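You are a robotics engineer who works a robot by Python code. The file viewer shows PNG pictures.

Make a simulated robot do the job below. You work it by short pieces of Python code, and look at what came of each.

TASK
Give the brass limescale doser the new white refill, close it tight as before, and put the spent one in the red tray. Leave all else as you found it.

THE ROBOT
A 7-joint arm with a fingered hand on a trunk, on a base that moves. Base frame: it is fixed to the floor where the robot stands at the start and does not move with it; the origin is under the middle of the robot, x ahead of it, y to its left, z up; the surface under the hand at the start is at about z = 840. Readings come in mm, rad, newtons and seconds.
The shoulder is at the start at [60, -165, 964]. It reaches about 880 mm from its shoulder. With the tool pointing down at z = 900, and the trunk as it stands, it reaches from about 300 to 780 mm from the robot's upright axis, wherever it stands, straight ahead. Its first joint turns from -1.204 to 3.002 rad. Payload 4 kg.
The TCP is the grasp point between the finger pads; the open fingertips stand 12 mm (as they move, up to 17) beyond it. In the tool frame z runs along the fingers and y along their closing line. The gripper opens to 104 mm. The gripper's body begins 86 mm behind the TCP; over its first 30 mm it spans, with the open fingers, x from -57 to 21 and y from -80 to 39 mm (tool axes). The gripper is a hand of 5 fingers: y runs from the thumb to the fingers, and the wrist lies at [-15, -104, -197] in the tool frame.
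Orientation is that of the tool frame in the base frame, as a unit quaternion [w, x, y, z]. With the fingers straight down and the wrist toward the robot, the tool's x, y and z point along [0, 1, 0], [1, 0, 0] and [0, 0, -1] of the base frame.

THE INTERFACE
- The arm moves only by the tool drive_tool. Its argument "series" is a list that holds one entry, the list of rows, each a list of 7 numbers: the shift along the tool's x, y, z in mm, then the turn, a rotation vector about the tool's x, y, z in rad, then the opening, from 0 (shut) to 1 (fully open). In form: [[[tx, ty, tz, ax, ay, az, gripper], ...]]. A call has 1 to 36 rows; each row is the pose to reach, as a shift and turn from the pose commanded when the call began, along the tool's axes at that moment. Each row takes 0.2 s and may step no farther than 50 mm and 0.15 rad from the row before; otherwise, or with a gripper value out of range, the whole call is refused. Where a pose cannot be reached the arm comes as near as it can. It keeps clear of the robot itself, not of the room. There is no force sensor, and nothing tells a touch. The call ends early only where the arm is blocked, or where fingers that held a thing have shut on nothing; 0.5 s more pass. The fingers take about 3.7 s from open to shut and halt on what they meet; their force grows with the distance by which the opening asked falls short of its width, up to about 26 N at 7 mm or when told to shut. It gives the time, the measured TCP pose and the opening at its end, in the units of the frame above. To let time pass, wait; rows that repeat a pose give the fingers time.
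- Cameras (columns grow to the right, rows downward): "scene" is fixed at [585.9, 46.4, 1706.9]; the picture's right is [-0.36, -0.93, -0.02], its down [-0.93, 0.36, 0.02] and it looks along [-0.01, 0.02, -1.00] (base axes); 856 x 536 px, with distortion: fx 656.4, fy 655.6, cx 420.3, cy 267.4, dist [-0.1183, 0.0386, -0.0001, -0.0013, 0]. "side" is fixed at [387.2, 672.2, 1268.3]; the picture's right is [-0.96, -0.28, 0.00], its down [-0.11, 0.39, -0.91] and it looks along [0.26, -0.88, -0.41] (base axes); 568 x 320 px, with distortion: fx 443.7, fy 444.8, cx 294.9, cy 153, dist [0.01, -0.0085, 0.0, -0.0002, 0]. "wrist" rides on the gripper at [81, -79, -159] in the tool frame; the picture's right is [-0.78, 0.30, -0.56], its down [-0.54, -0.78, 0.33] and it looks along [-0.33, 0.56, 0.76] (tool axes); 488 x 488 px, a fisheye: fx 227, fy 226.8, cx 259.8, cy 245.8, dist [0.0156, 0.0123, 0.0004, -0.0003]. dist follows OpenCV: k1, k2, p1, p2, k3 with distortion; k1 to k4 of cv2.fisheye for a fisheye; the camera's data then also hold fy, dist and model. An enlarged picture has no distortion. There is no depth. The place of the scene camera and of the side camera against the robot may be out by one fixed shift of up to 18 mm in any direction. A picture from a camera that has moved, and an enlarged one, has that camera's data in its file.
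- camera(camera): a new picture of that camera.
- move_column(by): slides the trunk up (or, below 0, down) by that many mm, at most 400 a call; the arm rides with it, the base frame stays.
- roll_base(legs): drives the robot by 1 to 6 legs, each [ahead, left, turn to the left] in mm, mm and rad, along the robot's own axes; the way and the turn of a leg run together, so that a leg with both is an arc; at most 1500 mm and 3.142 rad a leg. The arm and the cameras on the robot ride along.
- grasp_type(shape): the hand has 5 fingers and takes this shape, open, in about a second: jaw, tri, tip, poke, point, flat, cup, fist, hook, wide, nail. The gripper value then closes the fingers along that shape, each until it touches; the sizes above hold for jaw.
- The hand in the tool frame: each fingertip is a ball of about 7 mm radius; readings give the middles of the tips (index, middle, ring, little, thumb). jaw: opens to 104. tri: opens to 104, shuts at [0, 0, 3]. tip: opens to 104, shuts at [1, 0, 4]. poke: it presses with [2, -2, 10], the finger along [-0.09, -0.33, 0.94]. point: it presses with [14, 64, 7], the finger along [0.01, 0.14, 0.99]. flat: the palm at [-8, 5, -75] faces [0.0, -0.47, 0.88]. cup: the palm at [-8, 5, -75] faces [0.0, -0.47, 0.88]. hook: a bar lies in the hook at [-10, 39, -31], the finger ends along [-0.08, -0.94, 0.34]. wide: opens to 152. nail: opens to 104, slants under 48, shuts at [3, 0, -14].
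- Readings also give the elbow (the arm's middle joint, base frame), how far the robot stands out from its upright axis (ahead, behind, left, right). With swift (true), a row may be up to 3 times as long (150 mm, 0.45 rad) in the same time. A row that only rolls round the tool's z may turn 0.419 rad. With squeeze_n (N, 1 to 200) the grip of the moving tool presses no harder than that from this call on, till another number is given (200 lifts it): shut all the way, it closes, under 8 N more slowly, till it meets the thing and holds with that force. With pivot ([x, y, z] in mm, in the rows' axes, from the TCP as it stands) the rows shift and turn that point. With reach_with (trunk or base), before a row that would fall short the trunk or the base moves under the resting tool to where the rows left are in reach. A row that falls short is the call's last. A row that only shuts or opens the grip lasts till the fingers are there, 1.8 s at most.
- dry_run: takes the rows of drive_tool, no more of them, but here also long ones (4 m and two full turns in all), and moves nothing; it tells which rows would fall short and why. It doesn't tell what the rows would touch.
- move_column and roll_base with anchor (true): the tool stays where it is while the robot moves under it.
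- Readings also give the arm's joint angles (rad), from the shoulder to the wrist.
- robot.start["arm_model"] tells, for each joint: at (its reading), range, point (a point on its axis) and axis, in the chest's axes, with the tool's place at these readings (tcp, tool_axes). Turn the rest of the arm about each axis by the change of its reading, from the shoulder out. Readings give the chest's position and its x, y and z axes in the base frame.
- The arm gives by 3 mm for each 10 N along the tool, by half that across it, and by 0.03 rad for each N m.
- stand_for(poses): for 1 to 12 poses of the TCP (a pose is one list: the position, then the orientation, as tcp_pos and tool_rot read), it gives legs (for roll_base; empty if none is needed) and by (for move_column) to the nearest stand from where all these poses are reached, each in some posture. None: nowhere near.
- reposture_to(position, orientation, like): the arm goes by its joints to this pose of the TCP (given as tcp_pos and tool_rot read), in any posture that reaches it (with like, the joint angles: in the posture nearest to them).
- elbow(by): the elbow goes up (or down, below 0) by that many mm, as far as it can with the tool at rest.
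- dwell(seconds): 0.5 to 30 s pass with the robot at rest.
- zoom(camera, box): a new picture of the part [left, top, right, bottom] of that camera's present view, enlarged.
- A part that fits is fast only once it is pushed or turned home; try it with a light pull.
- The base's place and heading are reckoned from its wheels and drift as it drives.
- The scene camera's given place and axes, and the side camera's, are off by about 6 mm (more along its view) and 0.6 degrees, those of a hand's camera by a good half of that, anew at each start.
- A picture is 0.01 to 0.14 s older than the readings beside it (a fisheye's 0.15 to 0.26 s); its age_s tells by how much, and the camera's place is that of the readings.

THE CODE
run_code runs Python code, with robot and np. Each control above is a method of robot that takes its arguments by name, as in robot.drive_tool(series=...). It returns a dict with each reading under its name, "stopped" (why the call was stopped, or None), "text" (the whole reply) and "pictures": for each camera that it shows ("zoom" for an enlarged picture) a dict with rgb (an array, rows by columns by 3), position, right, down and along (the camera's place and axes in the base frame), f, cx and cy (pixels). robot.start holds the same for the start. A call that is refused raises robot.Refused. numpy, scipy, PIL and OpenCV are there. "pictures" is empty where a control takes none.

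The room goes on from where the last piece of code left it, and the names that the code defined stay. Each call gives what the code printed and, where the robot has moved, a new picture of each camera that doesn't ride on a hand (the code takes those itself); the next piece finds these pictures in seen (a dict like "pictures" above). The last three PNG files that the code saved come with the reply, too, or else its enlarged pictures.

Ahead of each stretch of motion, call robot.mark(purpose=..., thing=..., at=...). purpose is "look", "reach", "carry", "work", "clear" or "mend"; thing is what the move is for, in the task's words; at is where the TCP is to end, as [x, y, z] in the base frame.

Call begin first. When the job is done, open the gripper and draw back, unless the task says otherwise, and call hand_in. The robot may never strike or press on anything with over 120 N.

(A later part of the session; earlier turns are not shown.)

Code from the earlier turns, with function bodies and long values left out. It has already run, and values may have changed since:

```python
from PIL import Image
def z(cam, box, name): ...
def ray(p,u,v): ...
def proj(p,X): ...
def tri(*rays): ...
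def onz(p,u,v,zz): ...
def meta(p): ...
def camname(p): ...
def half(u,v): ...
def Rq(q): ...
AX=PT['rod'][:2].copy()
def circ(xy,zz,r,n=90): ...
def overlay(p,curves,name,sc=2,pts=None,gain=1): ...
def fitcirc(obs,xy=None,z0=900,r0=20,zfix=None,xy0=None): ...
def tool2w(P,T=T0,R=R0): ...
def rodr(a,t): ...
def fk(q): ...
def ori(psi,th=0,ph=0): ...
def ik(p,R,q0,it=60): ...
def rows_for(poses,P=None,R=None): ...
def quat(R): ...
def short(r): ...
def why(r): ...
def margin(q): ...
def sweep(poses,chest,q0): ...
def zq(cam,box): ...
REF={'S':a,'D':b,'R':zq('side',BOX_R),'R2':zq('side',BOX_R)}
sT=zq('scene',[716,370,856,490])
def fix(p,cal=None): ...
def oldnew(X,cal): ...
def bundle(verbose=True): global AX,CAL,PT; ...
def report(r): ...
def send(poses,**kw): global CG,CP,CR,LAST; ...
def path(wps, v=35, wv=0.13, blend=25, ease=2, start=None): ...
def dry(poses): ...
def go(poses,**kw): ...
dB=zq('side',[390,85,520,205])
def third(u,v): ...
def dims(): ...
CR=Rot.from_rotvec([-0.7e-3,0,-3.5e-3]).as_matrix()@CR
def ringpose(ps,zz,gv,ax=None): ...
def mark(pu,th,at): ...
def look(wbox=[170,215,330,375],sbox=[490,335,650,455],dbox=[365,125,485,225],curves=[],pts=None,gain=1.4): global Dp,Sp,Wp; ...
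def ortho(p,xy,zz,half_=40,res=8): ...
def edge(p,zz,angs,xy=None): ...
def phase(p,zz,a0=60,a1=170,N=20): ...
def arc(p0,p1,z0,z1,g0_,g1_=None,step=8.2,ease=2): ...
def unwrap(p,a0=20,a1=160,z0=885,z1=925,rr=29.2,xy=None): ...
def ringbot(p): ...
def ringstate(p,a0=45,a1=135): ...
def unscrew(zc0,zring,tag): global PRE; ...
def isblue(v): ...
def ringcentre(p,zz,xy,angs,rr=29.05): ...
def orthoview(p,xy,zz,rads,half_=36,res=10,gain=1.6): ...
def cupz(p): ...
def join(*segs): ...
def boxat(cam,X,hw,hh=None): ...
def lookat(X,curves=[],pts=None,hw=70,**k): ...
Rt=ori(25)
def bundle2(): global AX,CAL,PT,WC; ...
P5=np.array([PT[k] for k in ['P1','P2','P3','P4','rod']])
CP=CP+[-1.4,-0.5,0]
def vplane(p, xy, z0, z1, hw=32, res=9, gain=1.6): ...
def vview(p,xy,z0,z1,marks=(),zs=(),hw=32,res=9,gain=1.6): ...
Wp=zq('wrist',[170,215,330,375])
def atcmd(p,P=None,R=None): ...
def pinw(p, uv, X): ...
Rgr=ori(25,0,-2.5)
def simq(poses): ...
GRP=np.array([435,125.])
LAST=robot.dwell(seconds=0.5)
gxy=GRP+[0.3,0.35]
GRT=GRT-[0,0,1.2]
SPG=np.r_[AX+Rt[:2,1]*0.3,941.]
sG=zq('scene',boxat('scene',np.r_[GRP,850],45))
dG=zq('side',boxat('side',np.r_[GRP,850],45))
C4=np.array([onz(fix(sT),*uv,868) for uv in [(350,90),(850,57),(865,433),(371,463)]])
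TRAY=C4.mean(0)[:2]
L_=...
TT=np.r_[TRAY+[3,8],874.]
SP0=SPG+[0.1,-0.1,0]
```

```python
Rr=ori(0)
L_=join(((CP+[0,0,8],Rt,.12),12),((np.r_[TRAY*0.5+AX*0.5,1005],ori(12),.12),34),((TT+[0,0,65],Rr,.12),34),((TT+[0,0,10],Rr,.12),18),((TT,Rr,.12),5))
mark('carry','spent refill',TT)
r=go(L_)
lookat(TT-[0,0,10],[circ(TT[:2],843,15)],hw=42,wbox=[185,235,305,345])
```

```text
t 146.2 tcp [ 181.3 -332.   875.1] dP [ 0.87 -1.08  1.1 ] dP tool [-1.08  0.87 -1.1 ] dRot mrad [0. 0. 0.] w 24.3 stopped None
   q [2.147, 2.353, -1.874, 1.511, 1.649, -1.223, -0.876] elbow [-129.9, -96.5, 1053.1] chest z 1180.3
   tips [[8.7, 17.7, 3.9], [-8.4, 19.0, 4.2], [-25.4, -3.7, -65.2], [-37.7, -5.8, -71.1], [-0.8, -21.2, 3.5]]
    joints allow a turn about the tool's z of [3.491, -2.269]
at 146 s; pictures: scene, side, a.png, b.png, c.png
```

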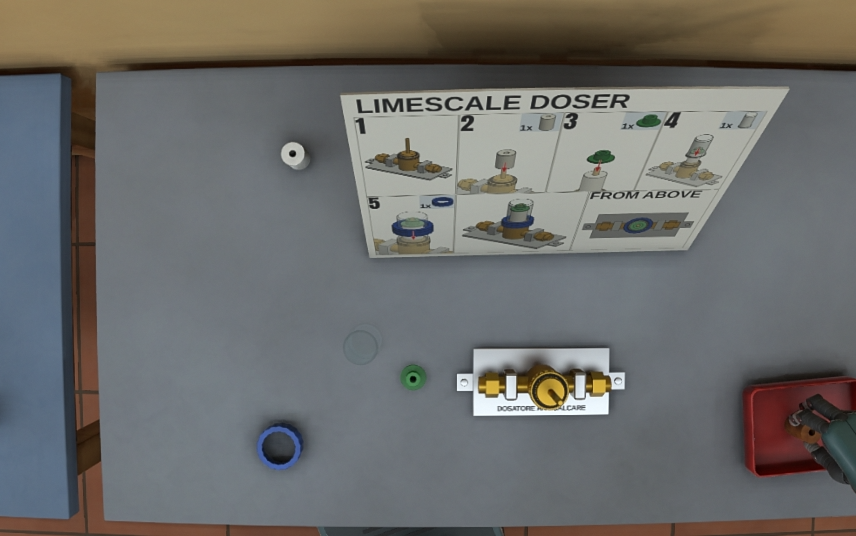

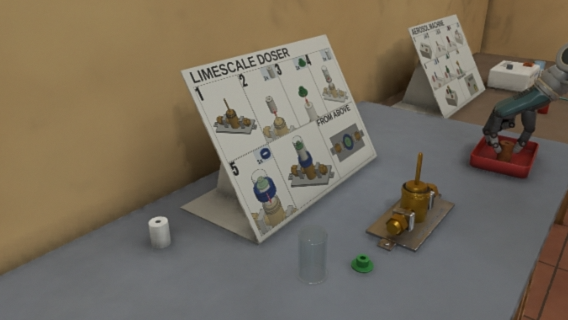

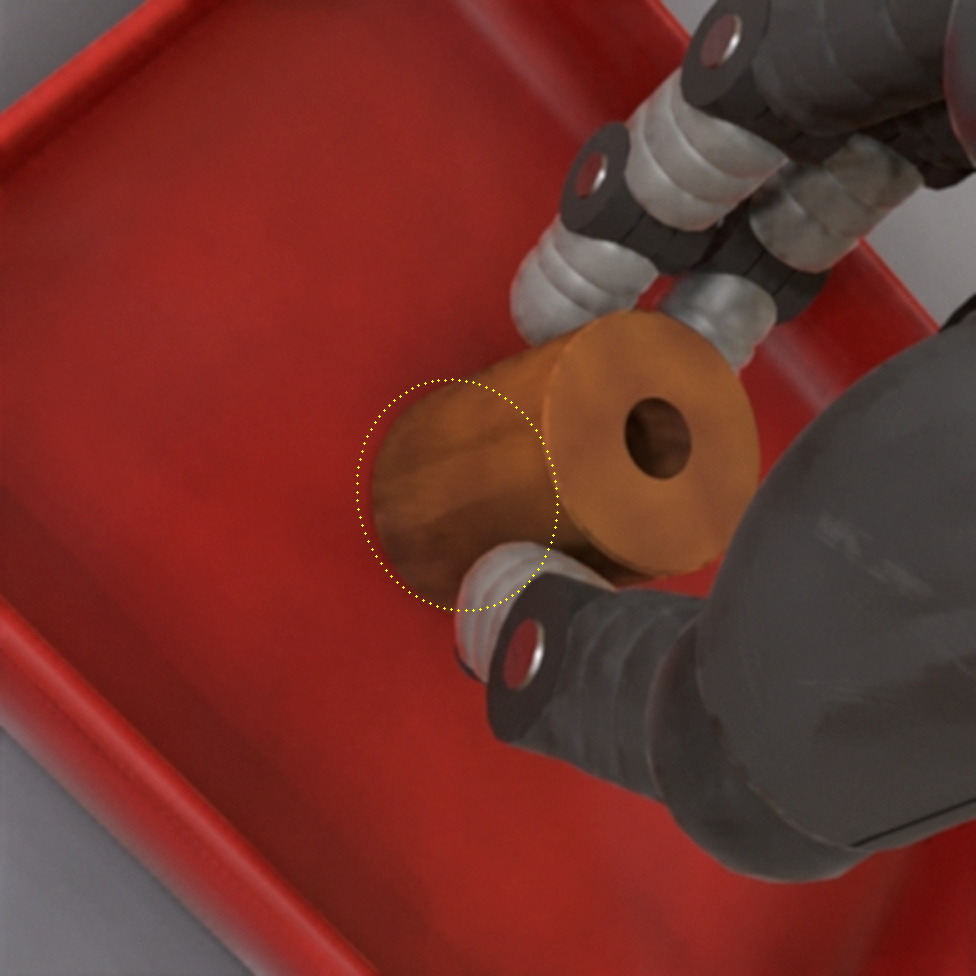

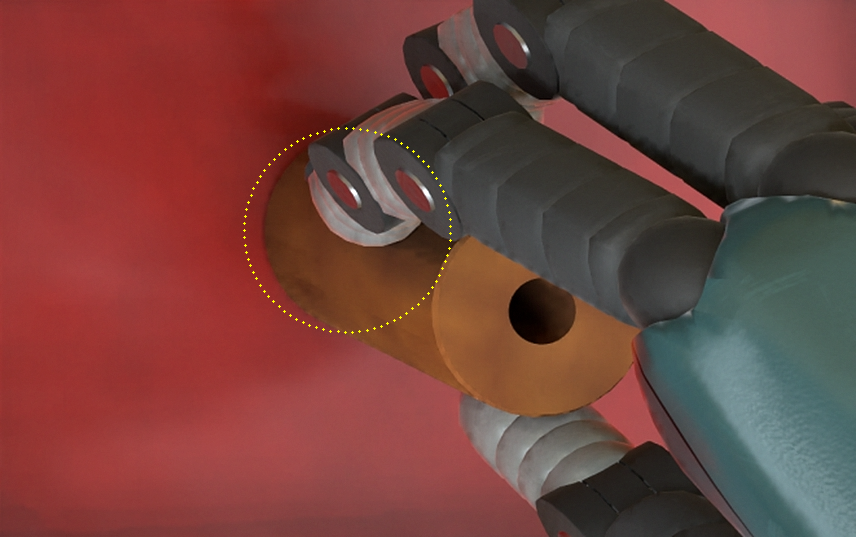

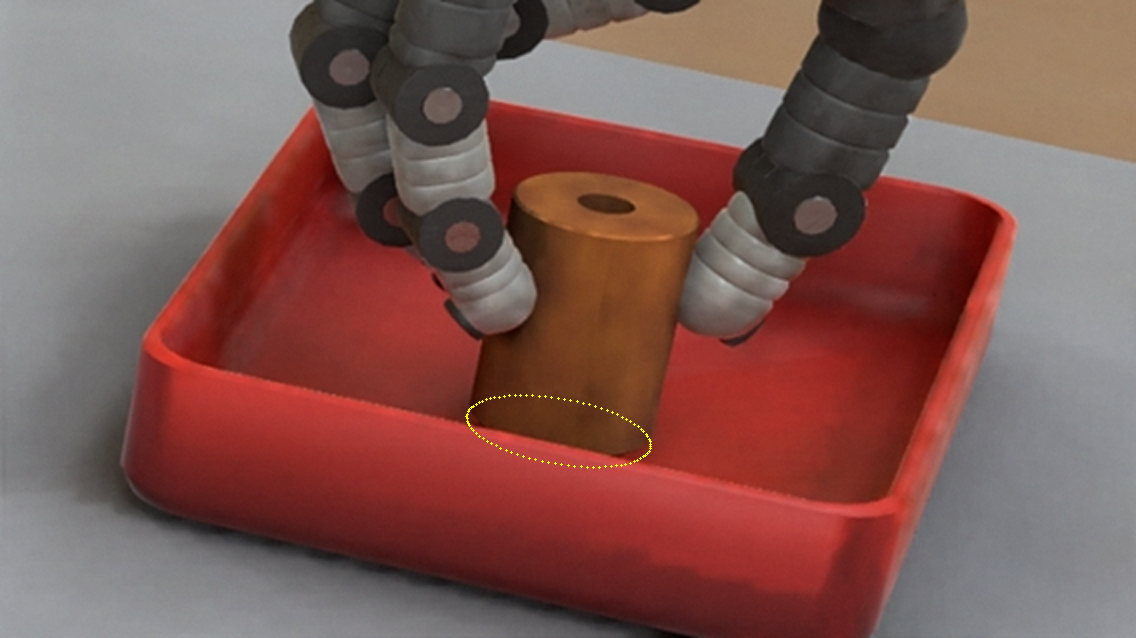

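```python
B1,B2,B3=PT['B1'],PT['B2'],PT['B3']
eu=(B3-B2)/np.linalg.norm(B3-B2);ev=(B2-B1);Hb=np.linalg.norm(ev);ev=ev/Hb;en=np.cross(eu,ev);Wb=np.linalg.norm(B3-B2)
def dboard(X):
    Y=X-B1;u=Y@eu;v=Y@ev;n=Y@en
    return np.sqrt((u-np.clip(u,0,Wb))**2+(v-np.clip(v,0,Hb))**2+np.maximum(np.abs(n)-6,0)**2)
HS=[((x,y,z_),10) for x in (9,-9) for y,z_ in ((30,3),(45,-15),(48,-38),(35,-70))]+[((x,y,z_),12) for x in (-46,-20,10) for y,z_ in ((28,-75),(0,-95),(-30,-110),(-50,-120))]+[((-44,26,-40),10),((0,-32,2),8),((0,-45,-50),14),((-15,-58,-136),40),((-15,-71,-153),45),((-15,-104,-197),62),((81,-79,-159),30)]
def clearance(poses):
    Q=simq(poses);ch=np.array(LAST['chest position']);CA=np.array(LAST['chest axes']);out=[]
    for (p,R,_),q in zip(poses,Q):
        P=fk(q)[2]@CA+ch
        S_=[(p+R@np.array(c_,float),r_) for c_,r_ in HS]+[(P[3]*t+P[5]*(1-t),52) for t in np.linspace(0,1,8)]
        db=min(dboard(X)-r_ for X,r_ in S_)
        dd=min(np.linalg.norm(X-np.r_[AX,np.clip(X[2],840,977)])-r_-22 for X,r_ in S_)
        out.append((db,dd))
    return np.array(out),Q
RF=np.array([758.85,158.2])
for ps in (-5,-15,-25):
    Rn=ori(ps);NG=np.r_[RF+Rn[:2,1]*0.0,871.5]
    L_=join(((TT+[0,0,18],Rr,.44),10),((TT+[0,0,70],Rr,.44),28),(([330,-130,1035],ori(15),.46),45),(([470,90,1025],ori(10),.48),45),(([640,200,975],ori(ps),.5),45),((NG+[0,0,70],Rn,.5),36),((NG+[0,0,32],Rn,.5),16))
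    C_,Q=clearance(L_+[(NG,Rn,0)]);r=robot.dry_run(series=[rows_for(L_+[(NG,Rn,0)])])
    print(ps,len(L_),short(r),why(r),C_.min(0),C_[-8:,0],Q[-1],Q[:,5].max(),np.abs(np.diff(Q,axis=0)).max())
```

```text
-5 29 []  [17.3  21.24] [42.2  35.97 30.01 25.91 21.95 21.45 21.42 17.3 ] [ 1.52  0.42 -1.88  0.93  1.25 -0.77  0.83] -0.7745112610512016 0.1795068916709036
-15 29 []  [28.49 21.24] [38.08 34.92 32.81 30.53 30.39 29.54 29.06 28.49] [ 1.52  0.39 -1.89  0.93  1.16 -0.87  1.06] -0.8696421343084576 0.1795068916709036
-25 29 []  [30.01 21.36] [34.8  30.01 32.79 34.21 35.61 35.58 35.56 37.19] [ 1.52  0.34 -1.9   0.89  1.12 -0.97  1.24] -0.9725378593143458 0.19996929030091704
at 146 s; pictures: scene, side
```

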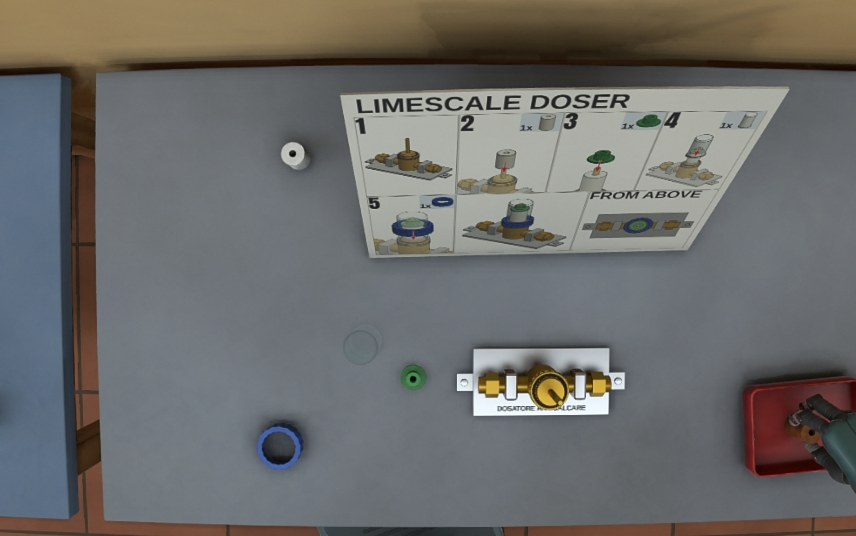

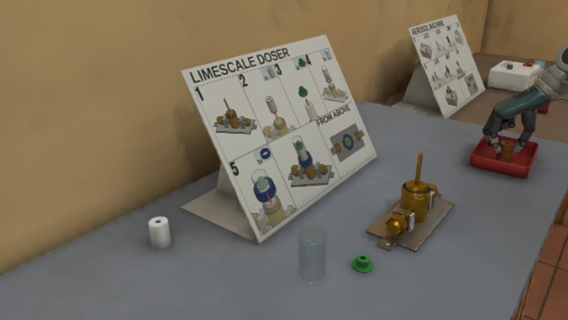

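```python
mark('clear','spent refill',TT+[0,0,70])
r=go([(CP,CR,0.44)])
Rn=ori(-20);NG=np.r_[RF,871.5]
L_=join(((TT+[0,0,18],Rr,.44),10),((TT+[0,0,70],Rr,.44),28),(([330,-130,1045],ori(12),.46),44),(([470,105,1035],ori(5),.48),44),(([635,220,975],Rn,.52),42),((NG+[0,6,72],Rn,.52),32),((NG+[0,0,32],Rn,.52),15))
C_,Q=clearance(L_);print(len(L_),C_.min(0),Q[:,5].max());assert C_.min()>25
mark('reach','new white refill',NG)
r=go(L_)
lookat(NG+[0,0,20],[circ(RF,882.2,15),circ(RF,882.2,4.6)],hw=60,wbox=[175,225,315,365])
```

```text
t 148.3 tcp [ 180.9 -331.4  873.6] dP [ 0.47 -0.48 -0.4 ] dP tool [-0.48  0.47  0.4 ] dRot mrad [0.   0.   2.83] w 45.4 stopped None
   q [2.147, 2.353, -1.876, 1.511, 1.648, -1.223, -0.876] elbow [-129.9, -96.5, 1053.1] chest z 1180.2
   tips [[9.1, 29.3, 4.1], [-9.5, 29.2, 3.7], [-24.9, -6.8, -55.0], [-36.3, -8.4, -62.1], [0.0, -31.0, 3.3]]
    joints allow a turn about the tool's z of [3.491, -2.269]
31 [32.78 31.89] -0.983237782593699
t 155.6 tcp [759.2 159.2 905. ] dP [0.35 1.   1.5 ] dP tool [ 1.06 -0.01 -1.5 ] dRot mrad [ 0.    0.   -0.77] w 53.0 stopped None
   q [1.56, 0.41, -1.829, 1.004, 1.101, -1.004, 1.159] elbow [375.9, 32.7, 1174.7] chest z 1181.9
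   tips [[9.3, 34.2, 3.9], [-8.0, 34.1, 3.6], [-24.9, -6.8, -55.0], [-36.3, -8.4, -62.1], [0.6, -35.4, 2.9]]
    joints allow a turn about the tool's z of [0.873, -1.222]
at 156 s; pictures: scene, side, a.png, b.png, c.png
```

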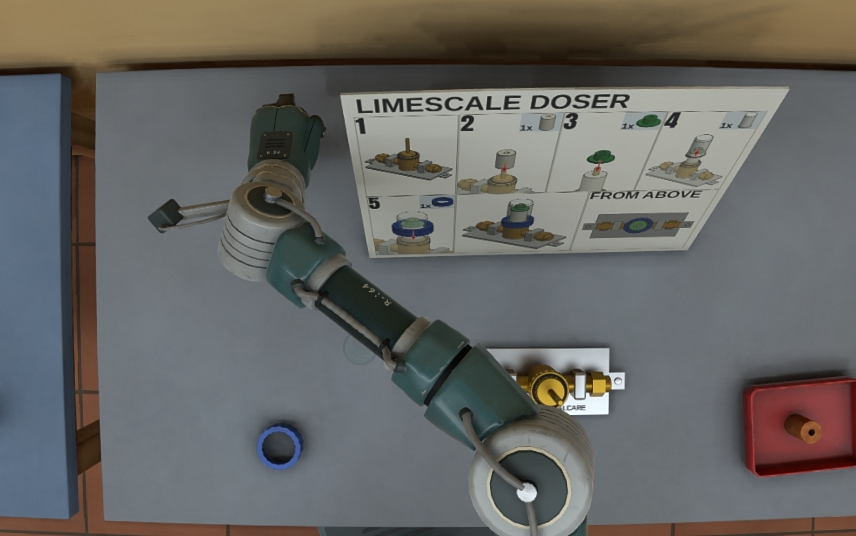

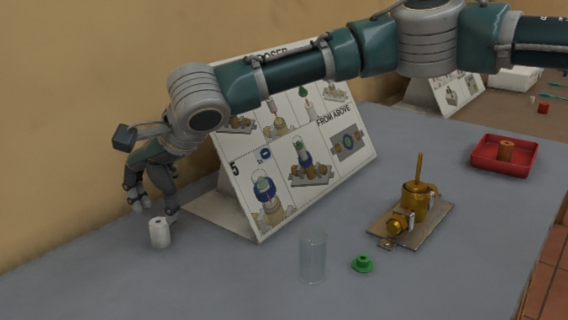

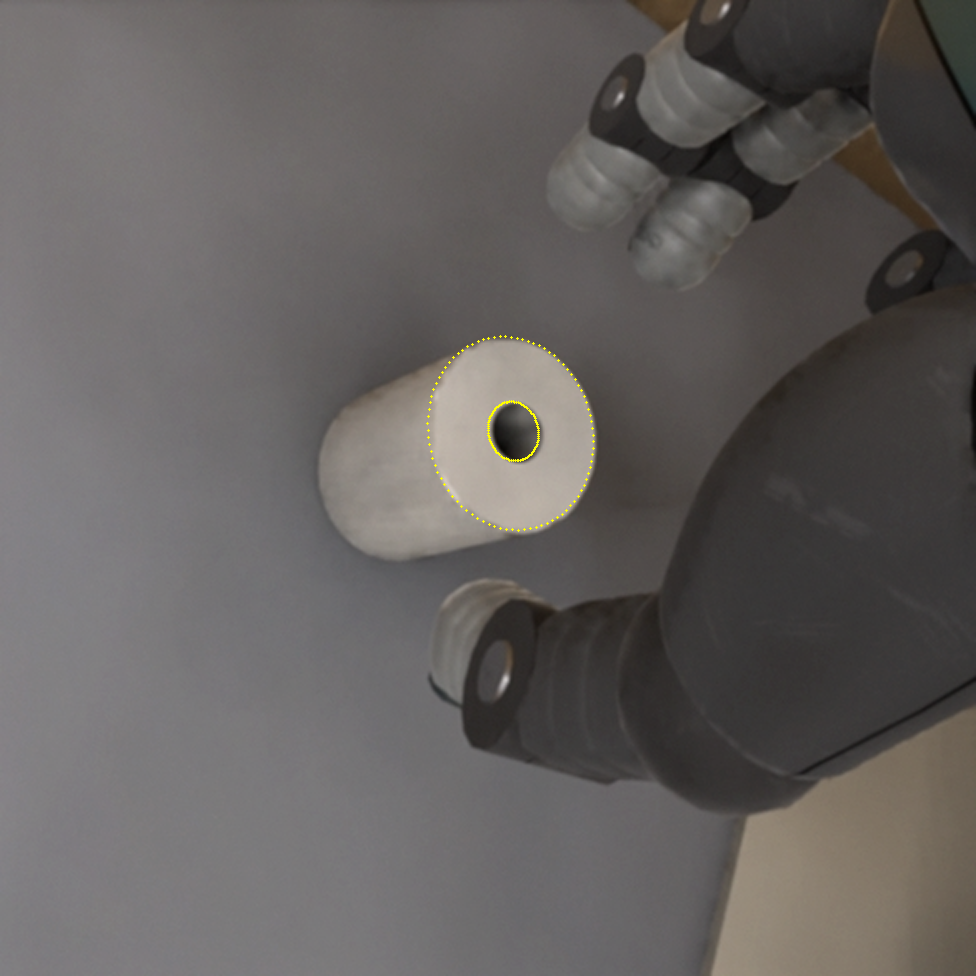

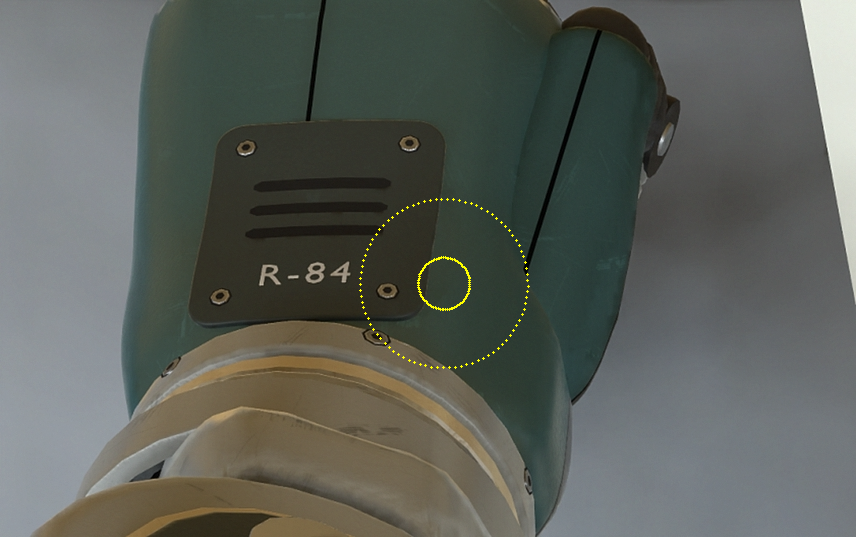

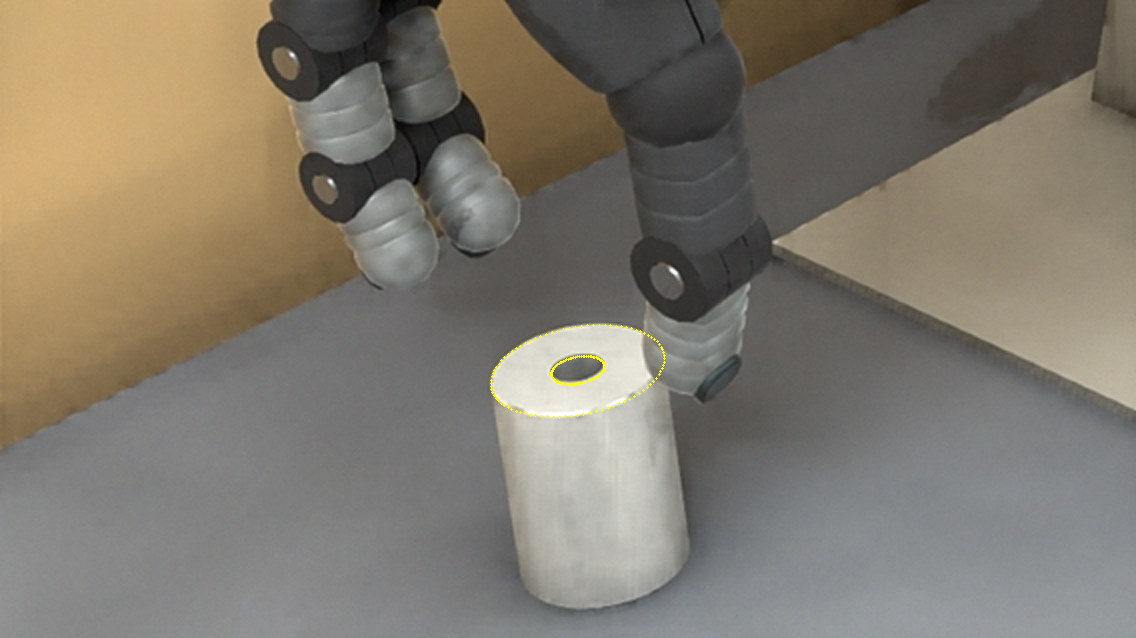

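```python
NG=np.r_[RF+[-0.2,-0.5],870.0]
r=go(path([(NG,Rn,.44)],v=10,ease=1)+[(NG,Rn,0.12)],squeeze_n=10)
lookat(NG,[circ(RF,882.2,15),circ(RF,840.8,15)],hw=60,wbox=[185,235,305,345])
```

```text
t 158.3 tcp [758.5 157.8 870.1] dP [-0.15  0.1   0.1 ] dP tool [ 0.04 -0.18 -0.1 ] dRot mrad [-2.79  0.49 -0.77] w 26.6 stopped None
   q [1.517, 0.396, -1.861, 0.97, 1.084, -0.948, 1.185] elbow [376.9, 38.2, 1158.3] chest z 1179.5
   tips [[7.6, 17.8, 3.7], [-8.5, 18.9, 2.9], [-25.0, -7.0, -60.2], [-35.8, -6.9, -66.4], [0.2, -19.2, 2.4]]
    joints allow a turn about the tool's z of [0.698, -1.222]
at 158 s; pictures: scene, side, a.png, b.png, c.png
```

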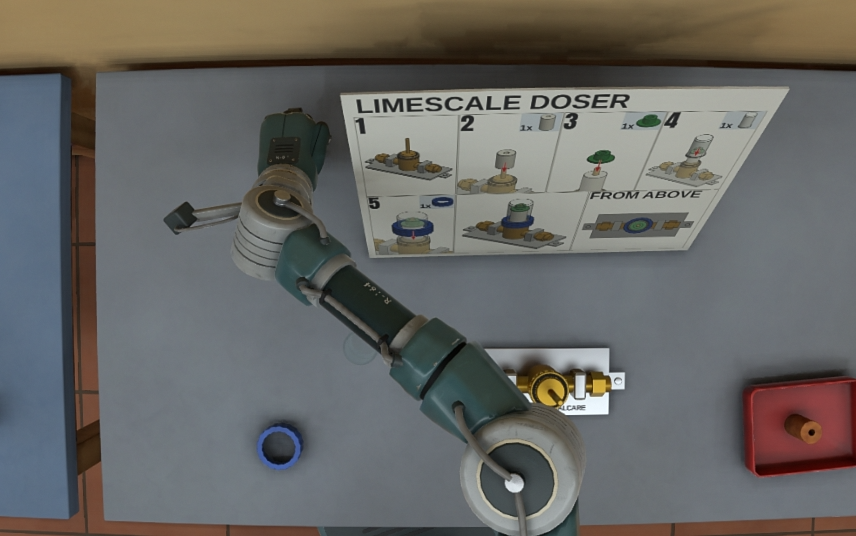

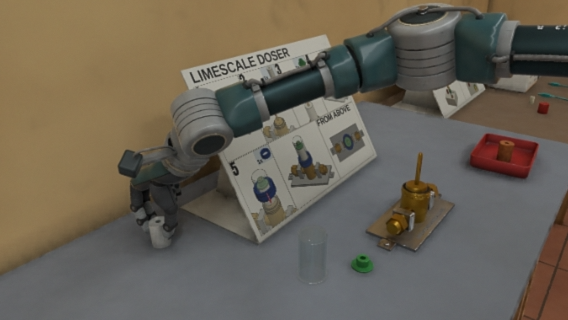

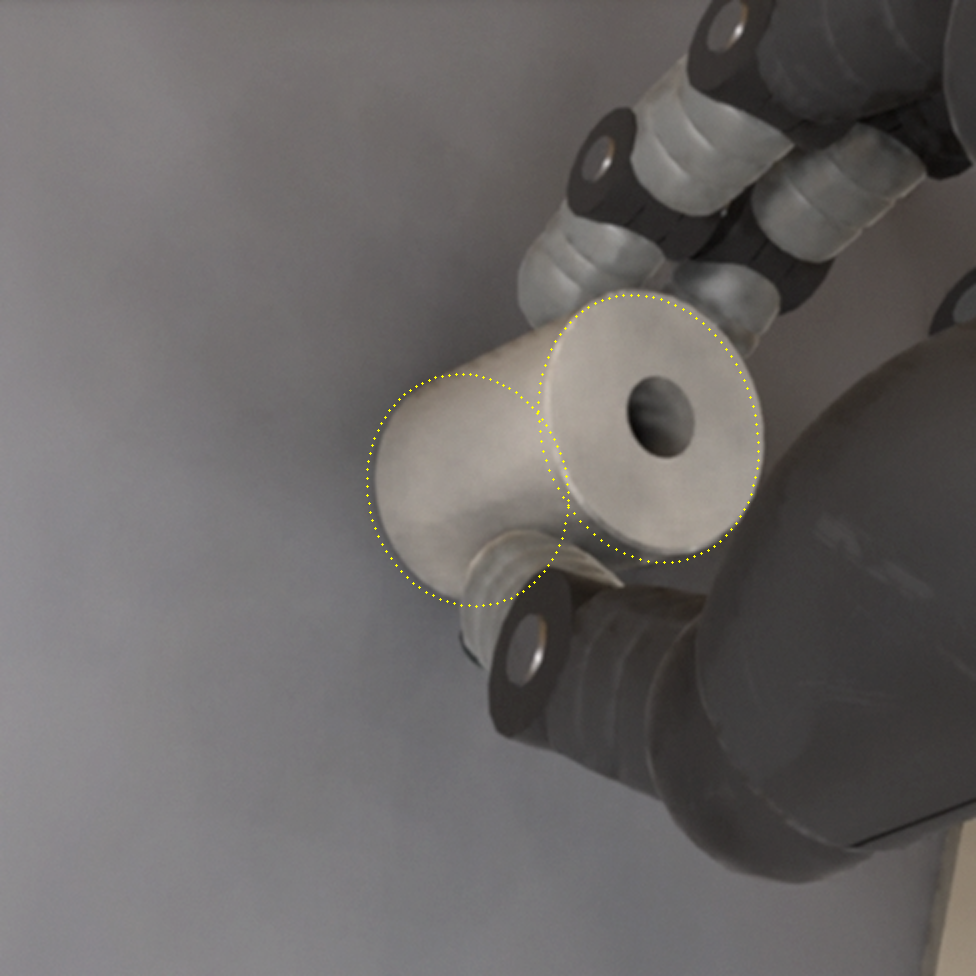

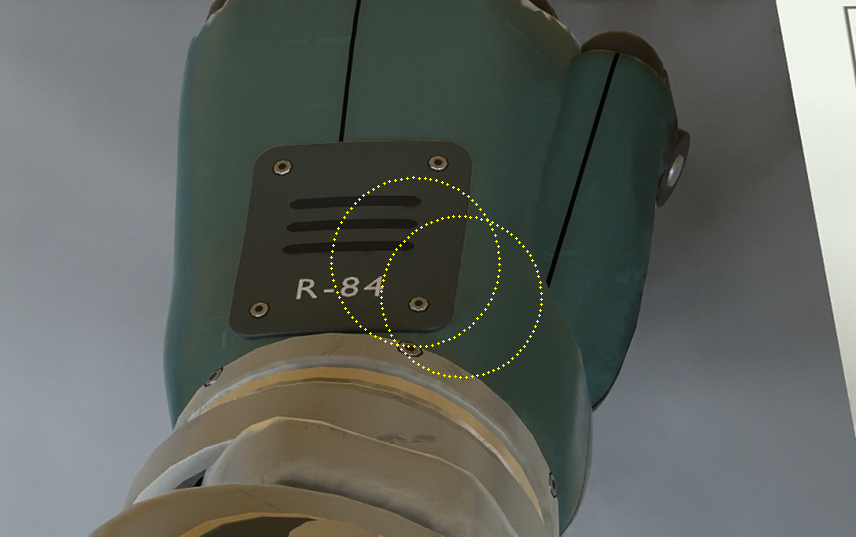

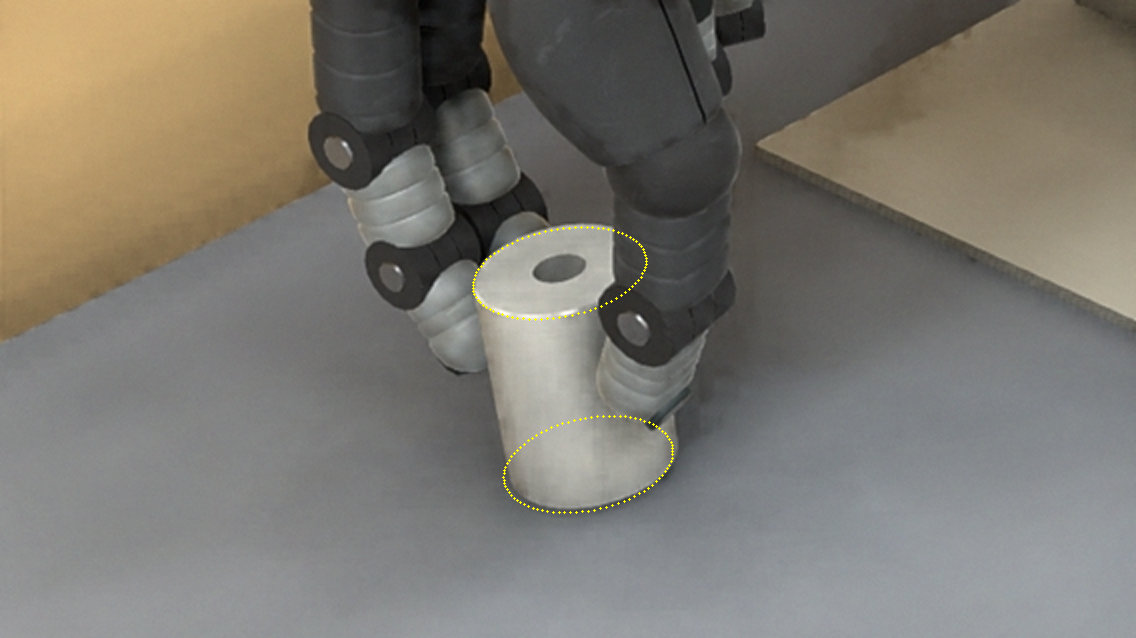

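```python
NA=np.r_[AX+[-0.7,-0.3],1005.2]
L_=join(((NG+[0,0,12],Rn,.12),8),((NG+[0,8,65],Rn,.12),22),(([635,220,985],Rn,.12),32),(([480,110,1030],ori(10),.12),38),((NA+[0,0,28],Rt,.12),34),((NA+[0,0,4],Rt,.12),12),((NA,Rt,.12),4))
C_,Q=clearance(L_);print(len(L_),C_.min(0),Q[:,5].max());assert C_[:,0].min()>25
mark('carry','new white refill',np.r_[AX,939.])
r=go(L_)
look(pts=P5,dbox=[380,105,465,185],wbox=[185,235,305,345])
Image.fromarray(np.hstack([vview(Wp,AX,905,1040,(-15,0,15),(976,),hw=30,res=8,gain=1.3),vview(Dp,AX,932,1040,(-15,0,15),(976,),hw=30,res=10,gain=1.3)])).save('b.png')
```

```text
24 [32.13  7.63] -0.9445181416916042
t 164.3 tcp [ 368.5  -30.4 1004.8] dP [ 1.36  0.44 -0.4 ] dP tool [-0.18  1.42  0.4 ] dRot mrad [2.15 3.37 2.85] w 26.2 stopped None
   q [1.969, 1.88, -1.801, 2.231, 1.628, -1.122, -0.093] elbow [-19.5, -175.2, 1140.8] chest z 1180.8
   tips [[7.6, 17.8, 3.7], [-8.5, 18.9, 2.9], [-25.6, -4.2, -66.6], [-37.0, -5.3, -70.4], [-0.2, -20.1, 2.0]]
    joints allow a turn about the tool's z of [2.618, -3.142]
wrist right = [-0.36 -0.93  0.  ]
side right = [-1.    0.02  0.  ]
at 164 s; pictures: scene, side, a.png, c.png, b.png
```

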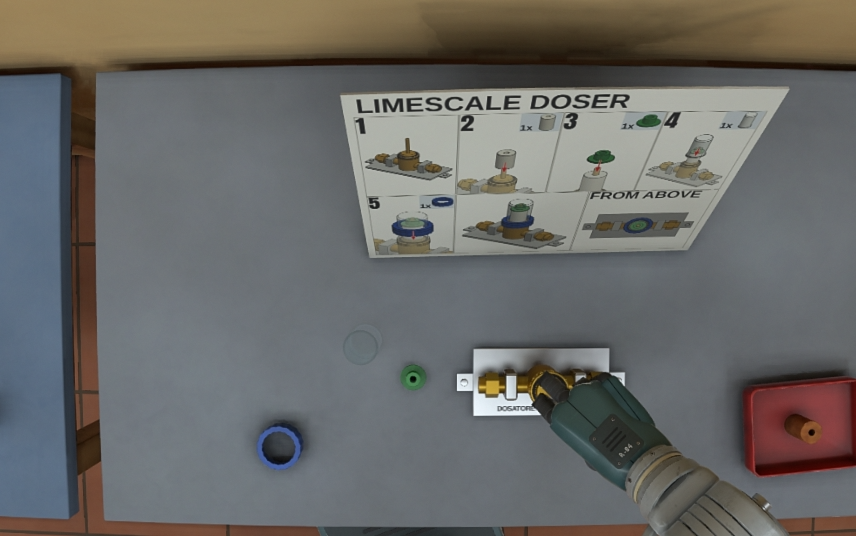

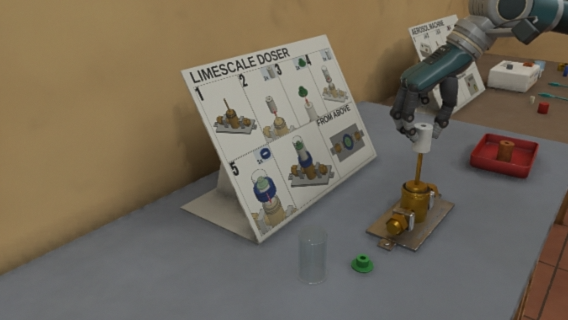

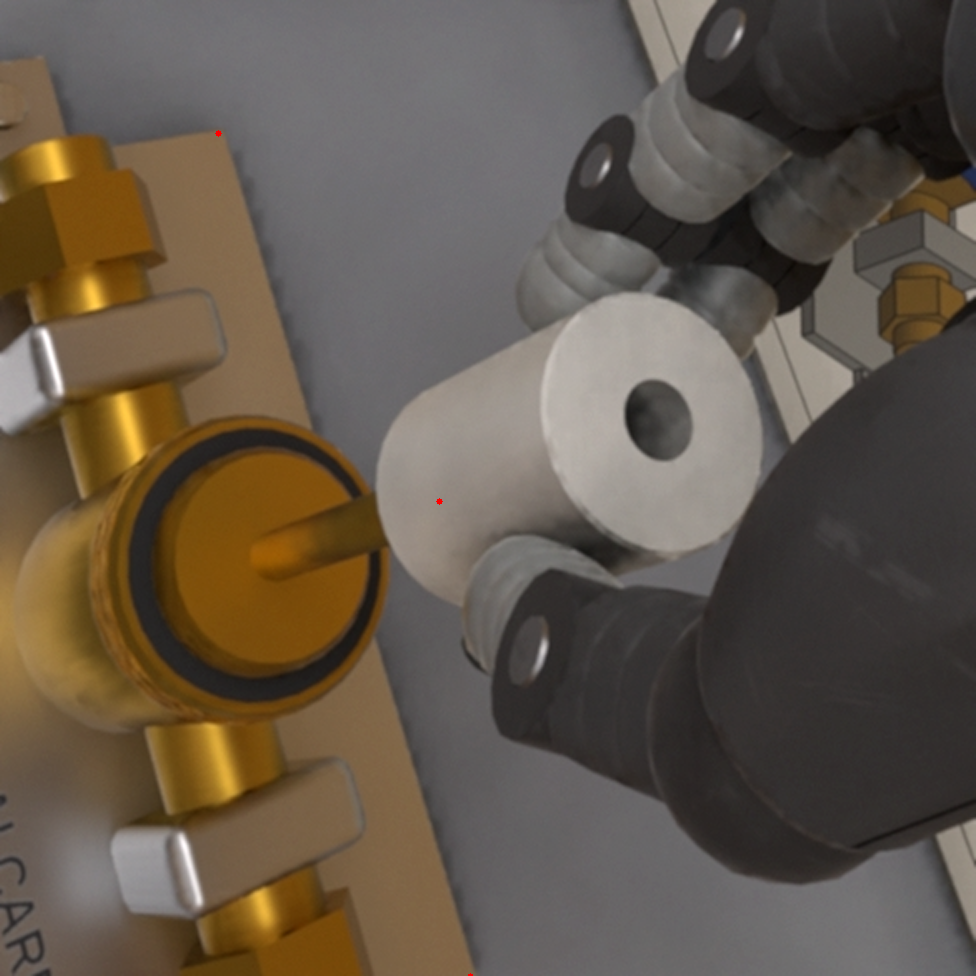

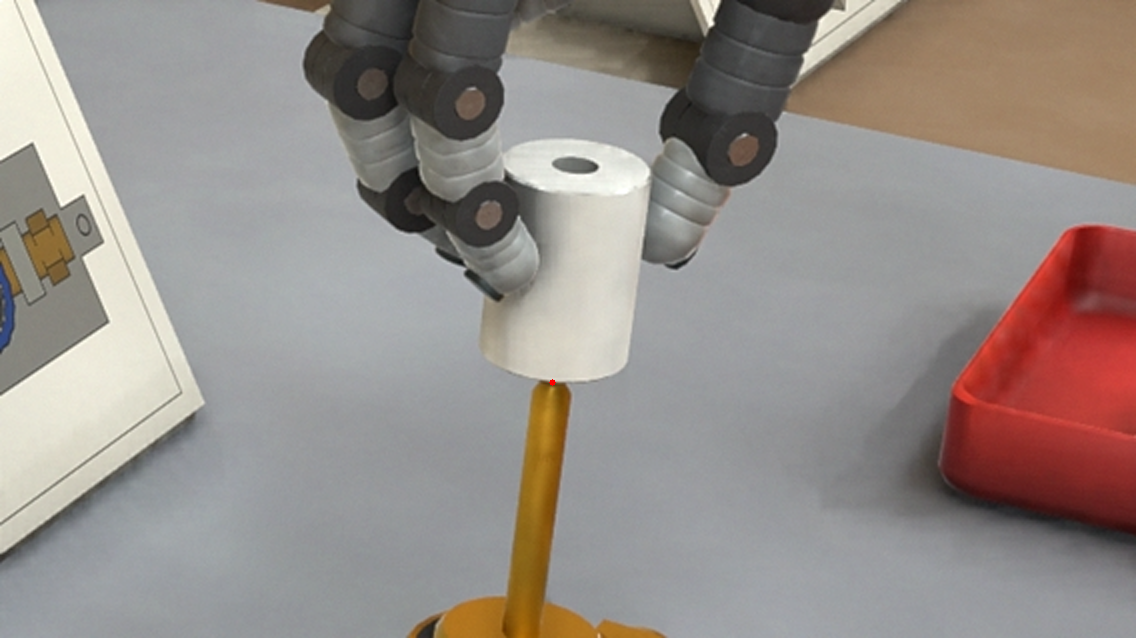

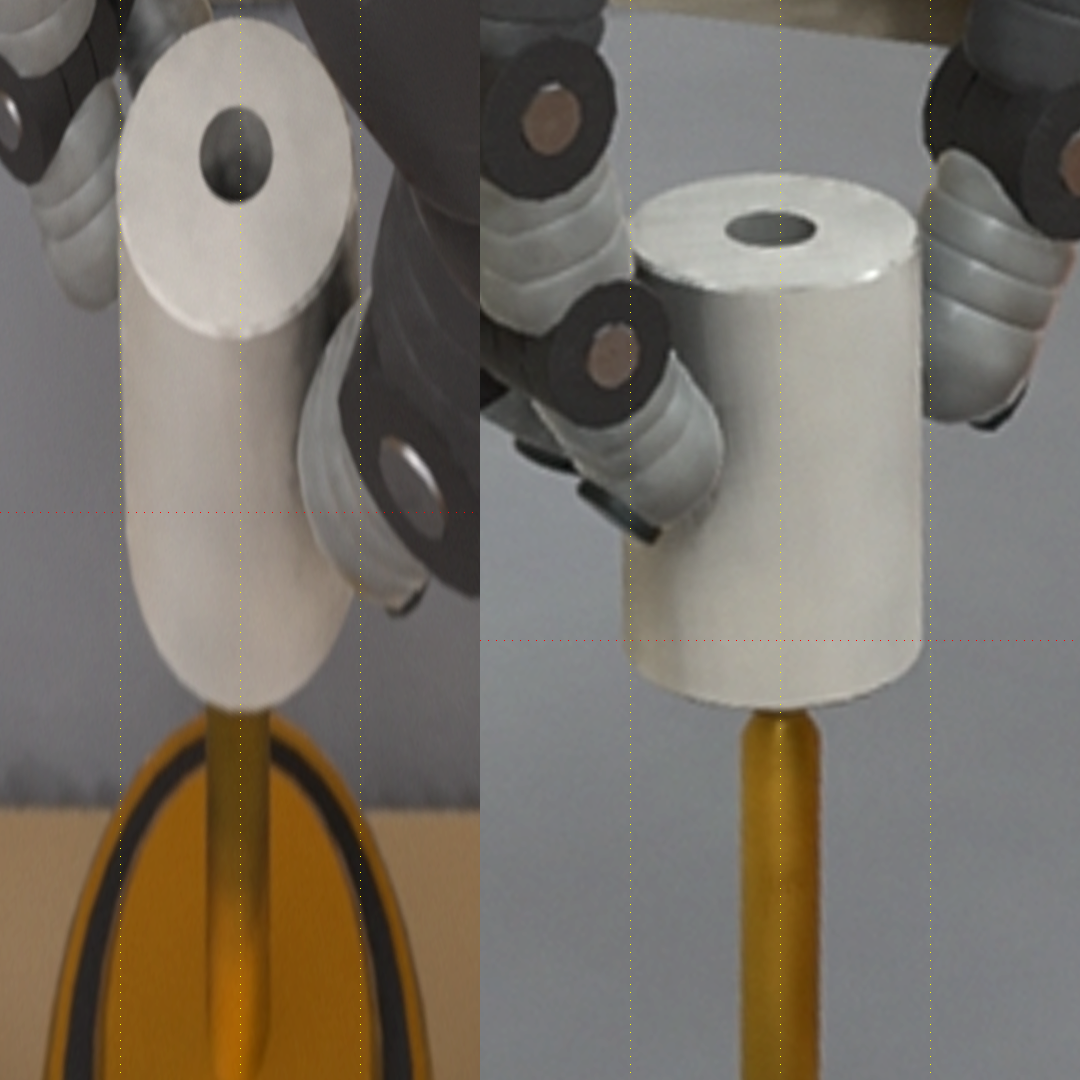

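```python
NB=NA+[-0.8,0.6,0]
r=go(join(((NB-[0,0,3],Rt,.12),3),((NB-[0,0,20],Rt,.12),3.5)))
look(pts=P5,dbox=[380,115,465,195],wbox=[185,235,305,345])
Image.fromarray(np.hstack([vview(Wp,AX,885,1020,(-15,0,15),(956,),hw=30,res=8,gain=1.3),vview(Dp,AX,912,1020,(-15,0,15),(956,),hw=30,res=10,gain=1.3)])).save('b.png')
```

```text
t 166.1 tcp [366.3 -29.1 985.1] dP [-0.04  1.14 -0.1 ] dP tool [1.05 0.45 0.1 ] dRot mrad [ 3.37 -2.15  3.92] w 24.1 stopped None
   q [1.936, 1.895, -1.841, 2.244, 1.588, -1.056, -0.103] elbow [-25.4, -172.0, 1147.6] chest z 1180.8
   tips [[7.7, 16.8, 4.2], [-9.3, 19.3, 4.2], [-25.6, -4.2, -66.6], [-37.0, -5.3, -70.4], [-2.7, -20.4, 3.3]]
    joints allow a turn about the tool's z of [2.618, -3.316]
wrist right = [-0.38 -0.93  0.  ]
side right = [-1.    0.02  0.  ]
at 166 s; pictures: scene, side, a.png, c.png, b.png
```

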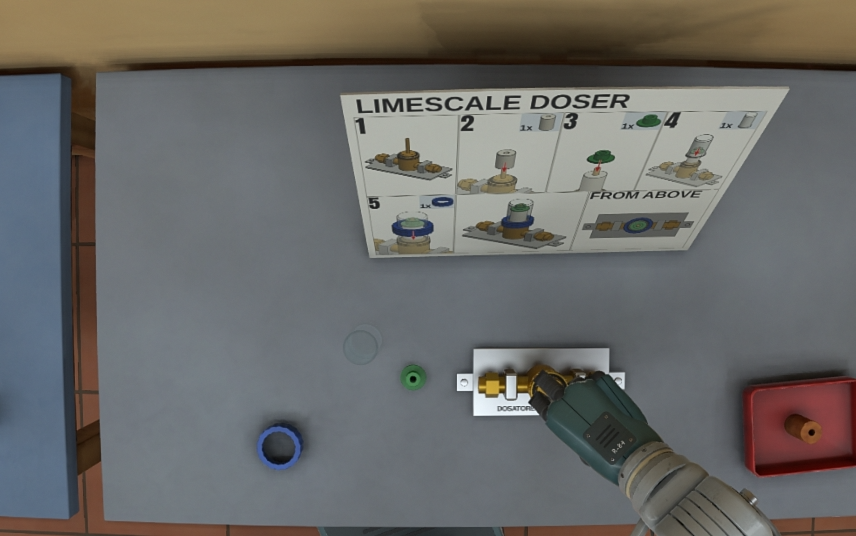

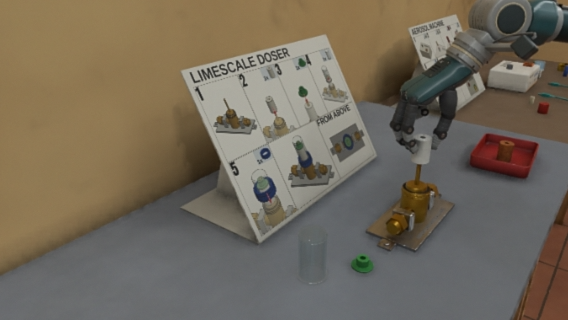

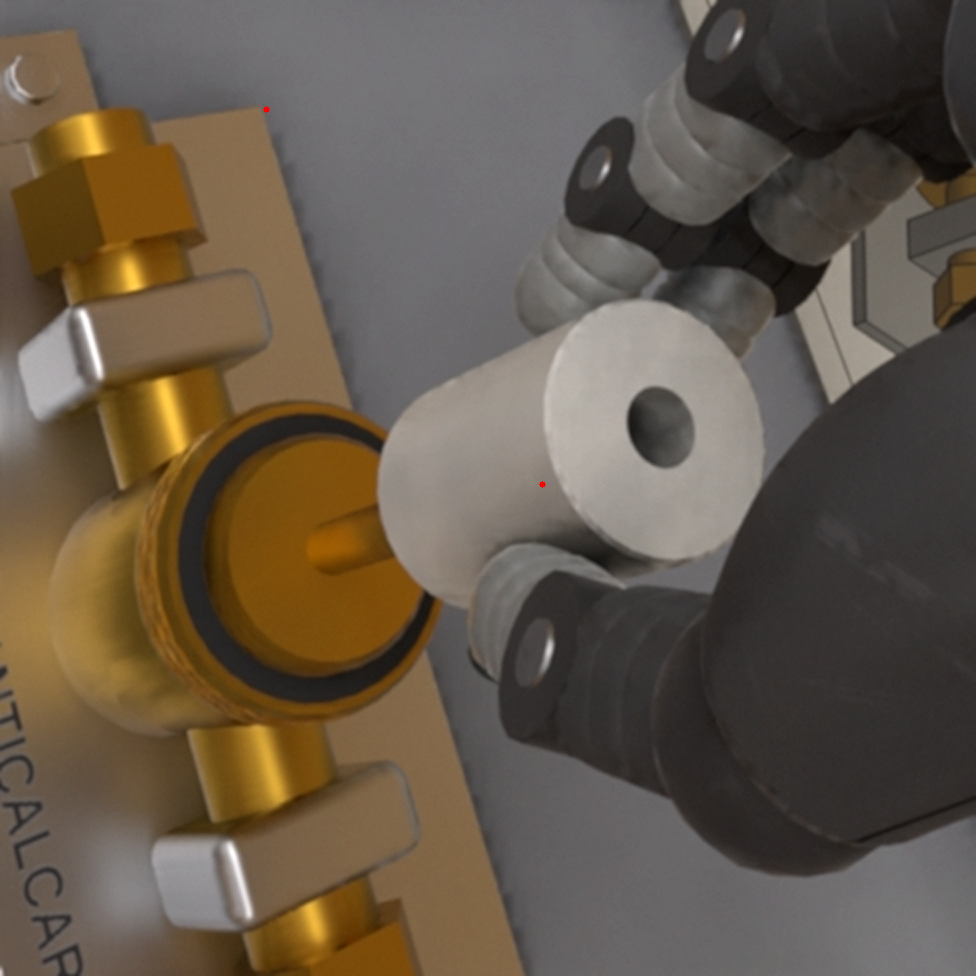

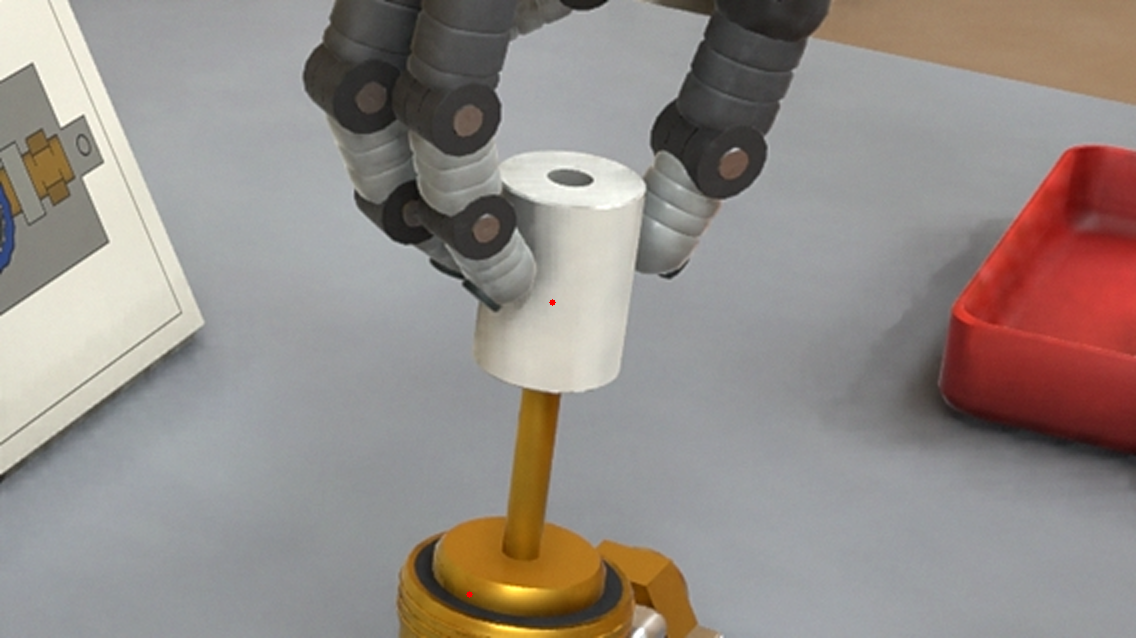

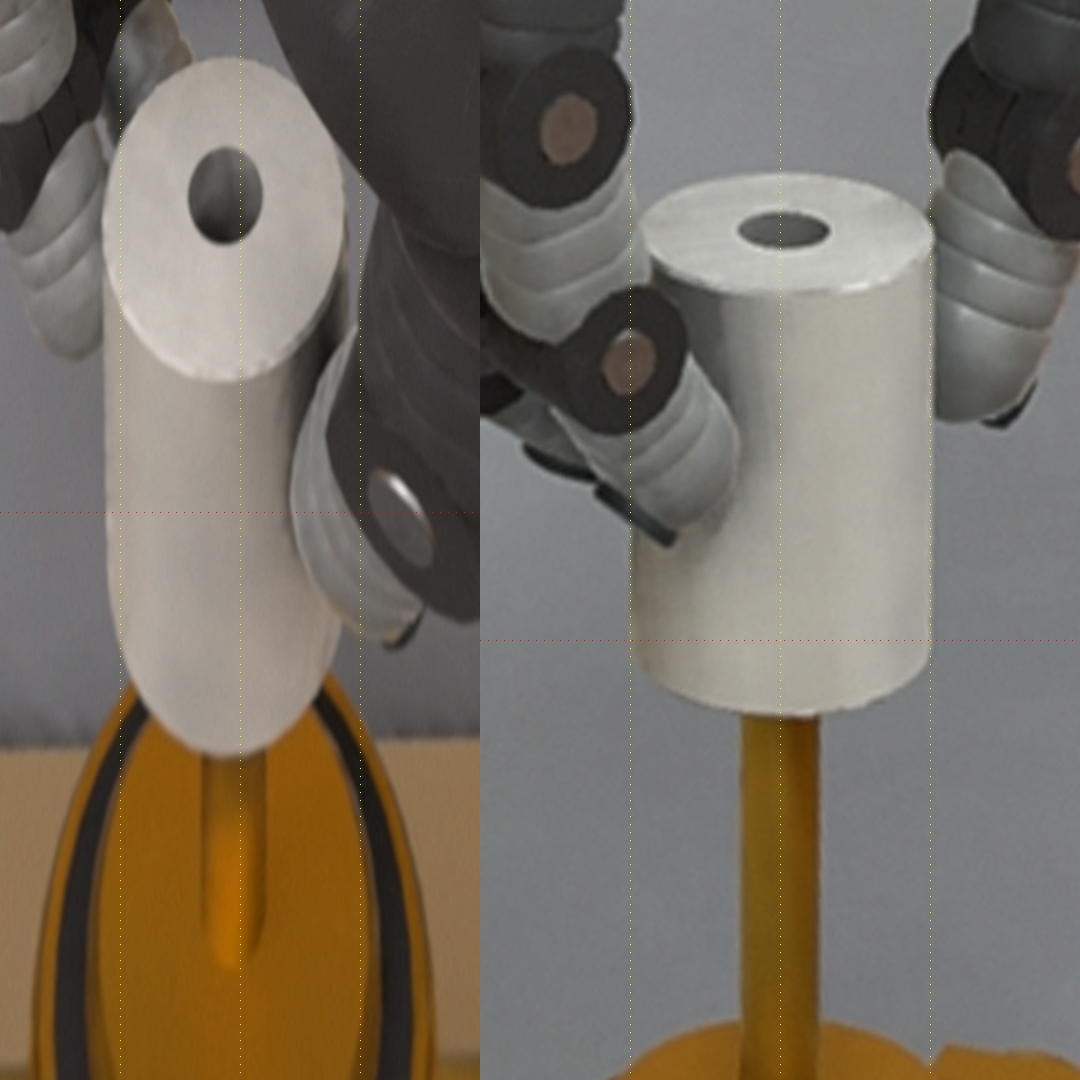

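```python
NC=NB+[0.3,-0.9,0]
r=go(join(((np.r_[NC[:2],980],Rt,.12),5),((np.r_[NC[:2],946],Rt,.12),7),((np.r_[NC[:2],938.6],Rt,.12),4)))
look(pts=P5,dbox=[380,130,465,200],wbox=[195,240,305,340])
Image.fromarray(np.hstack([vview(REF['spD'],AX,890,980,(-15,0,15),(951.5,969),hw=30,res=10),vview(Dp,AX,890,980,(-15,0,15),(951.5,969),hw=30,res=10,gain=1.3)])).save('b.png')
```

```text
t 168.4 tcp [367.5 -30.7 939.5] dP [0.86 0.44 0.9 ] dP tool [ 0.03  0.97 -0.9 ] dRot mrad [ 1.22 -5.52  3.92] w 24.7 stopped None
   q [1.908, 1.904, -1.983, 2.229, 1.504, -0.92, -0.131] elbow [-27.0, -170.8, 1143.9] chest z 1181.9
   tips [[8.4, 18.0, 2.6], [-9.0, 17.2, 3.7], [-25.6, -4.2, -66.6], [-37.0, -5.3, -70.4], [0.2, -20.0, 2.6]]
    joints allow a turn about the tool's z of [2.443, -3.316]
side right = [-1.    0.02  0.  ]
side right = [-1.    0.02  0.  ]
at 168 s; pictures: scene, side, a.png, c.png, b.png
```

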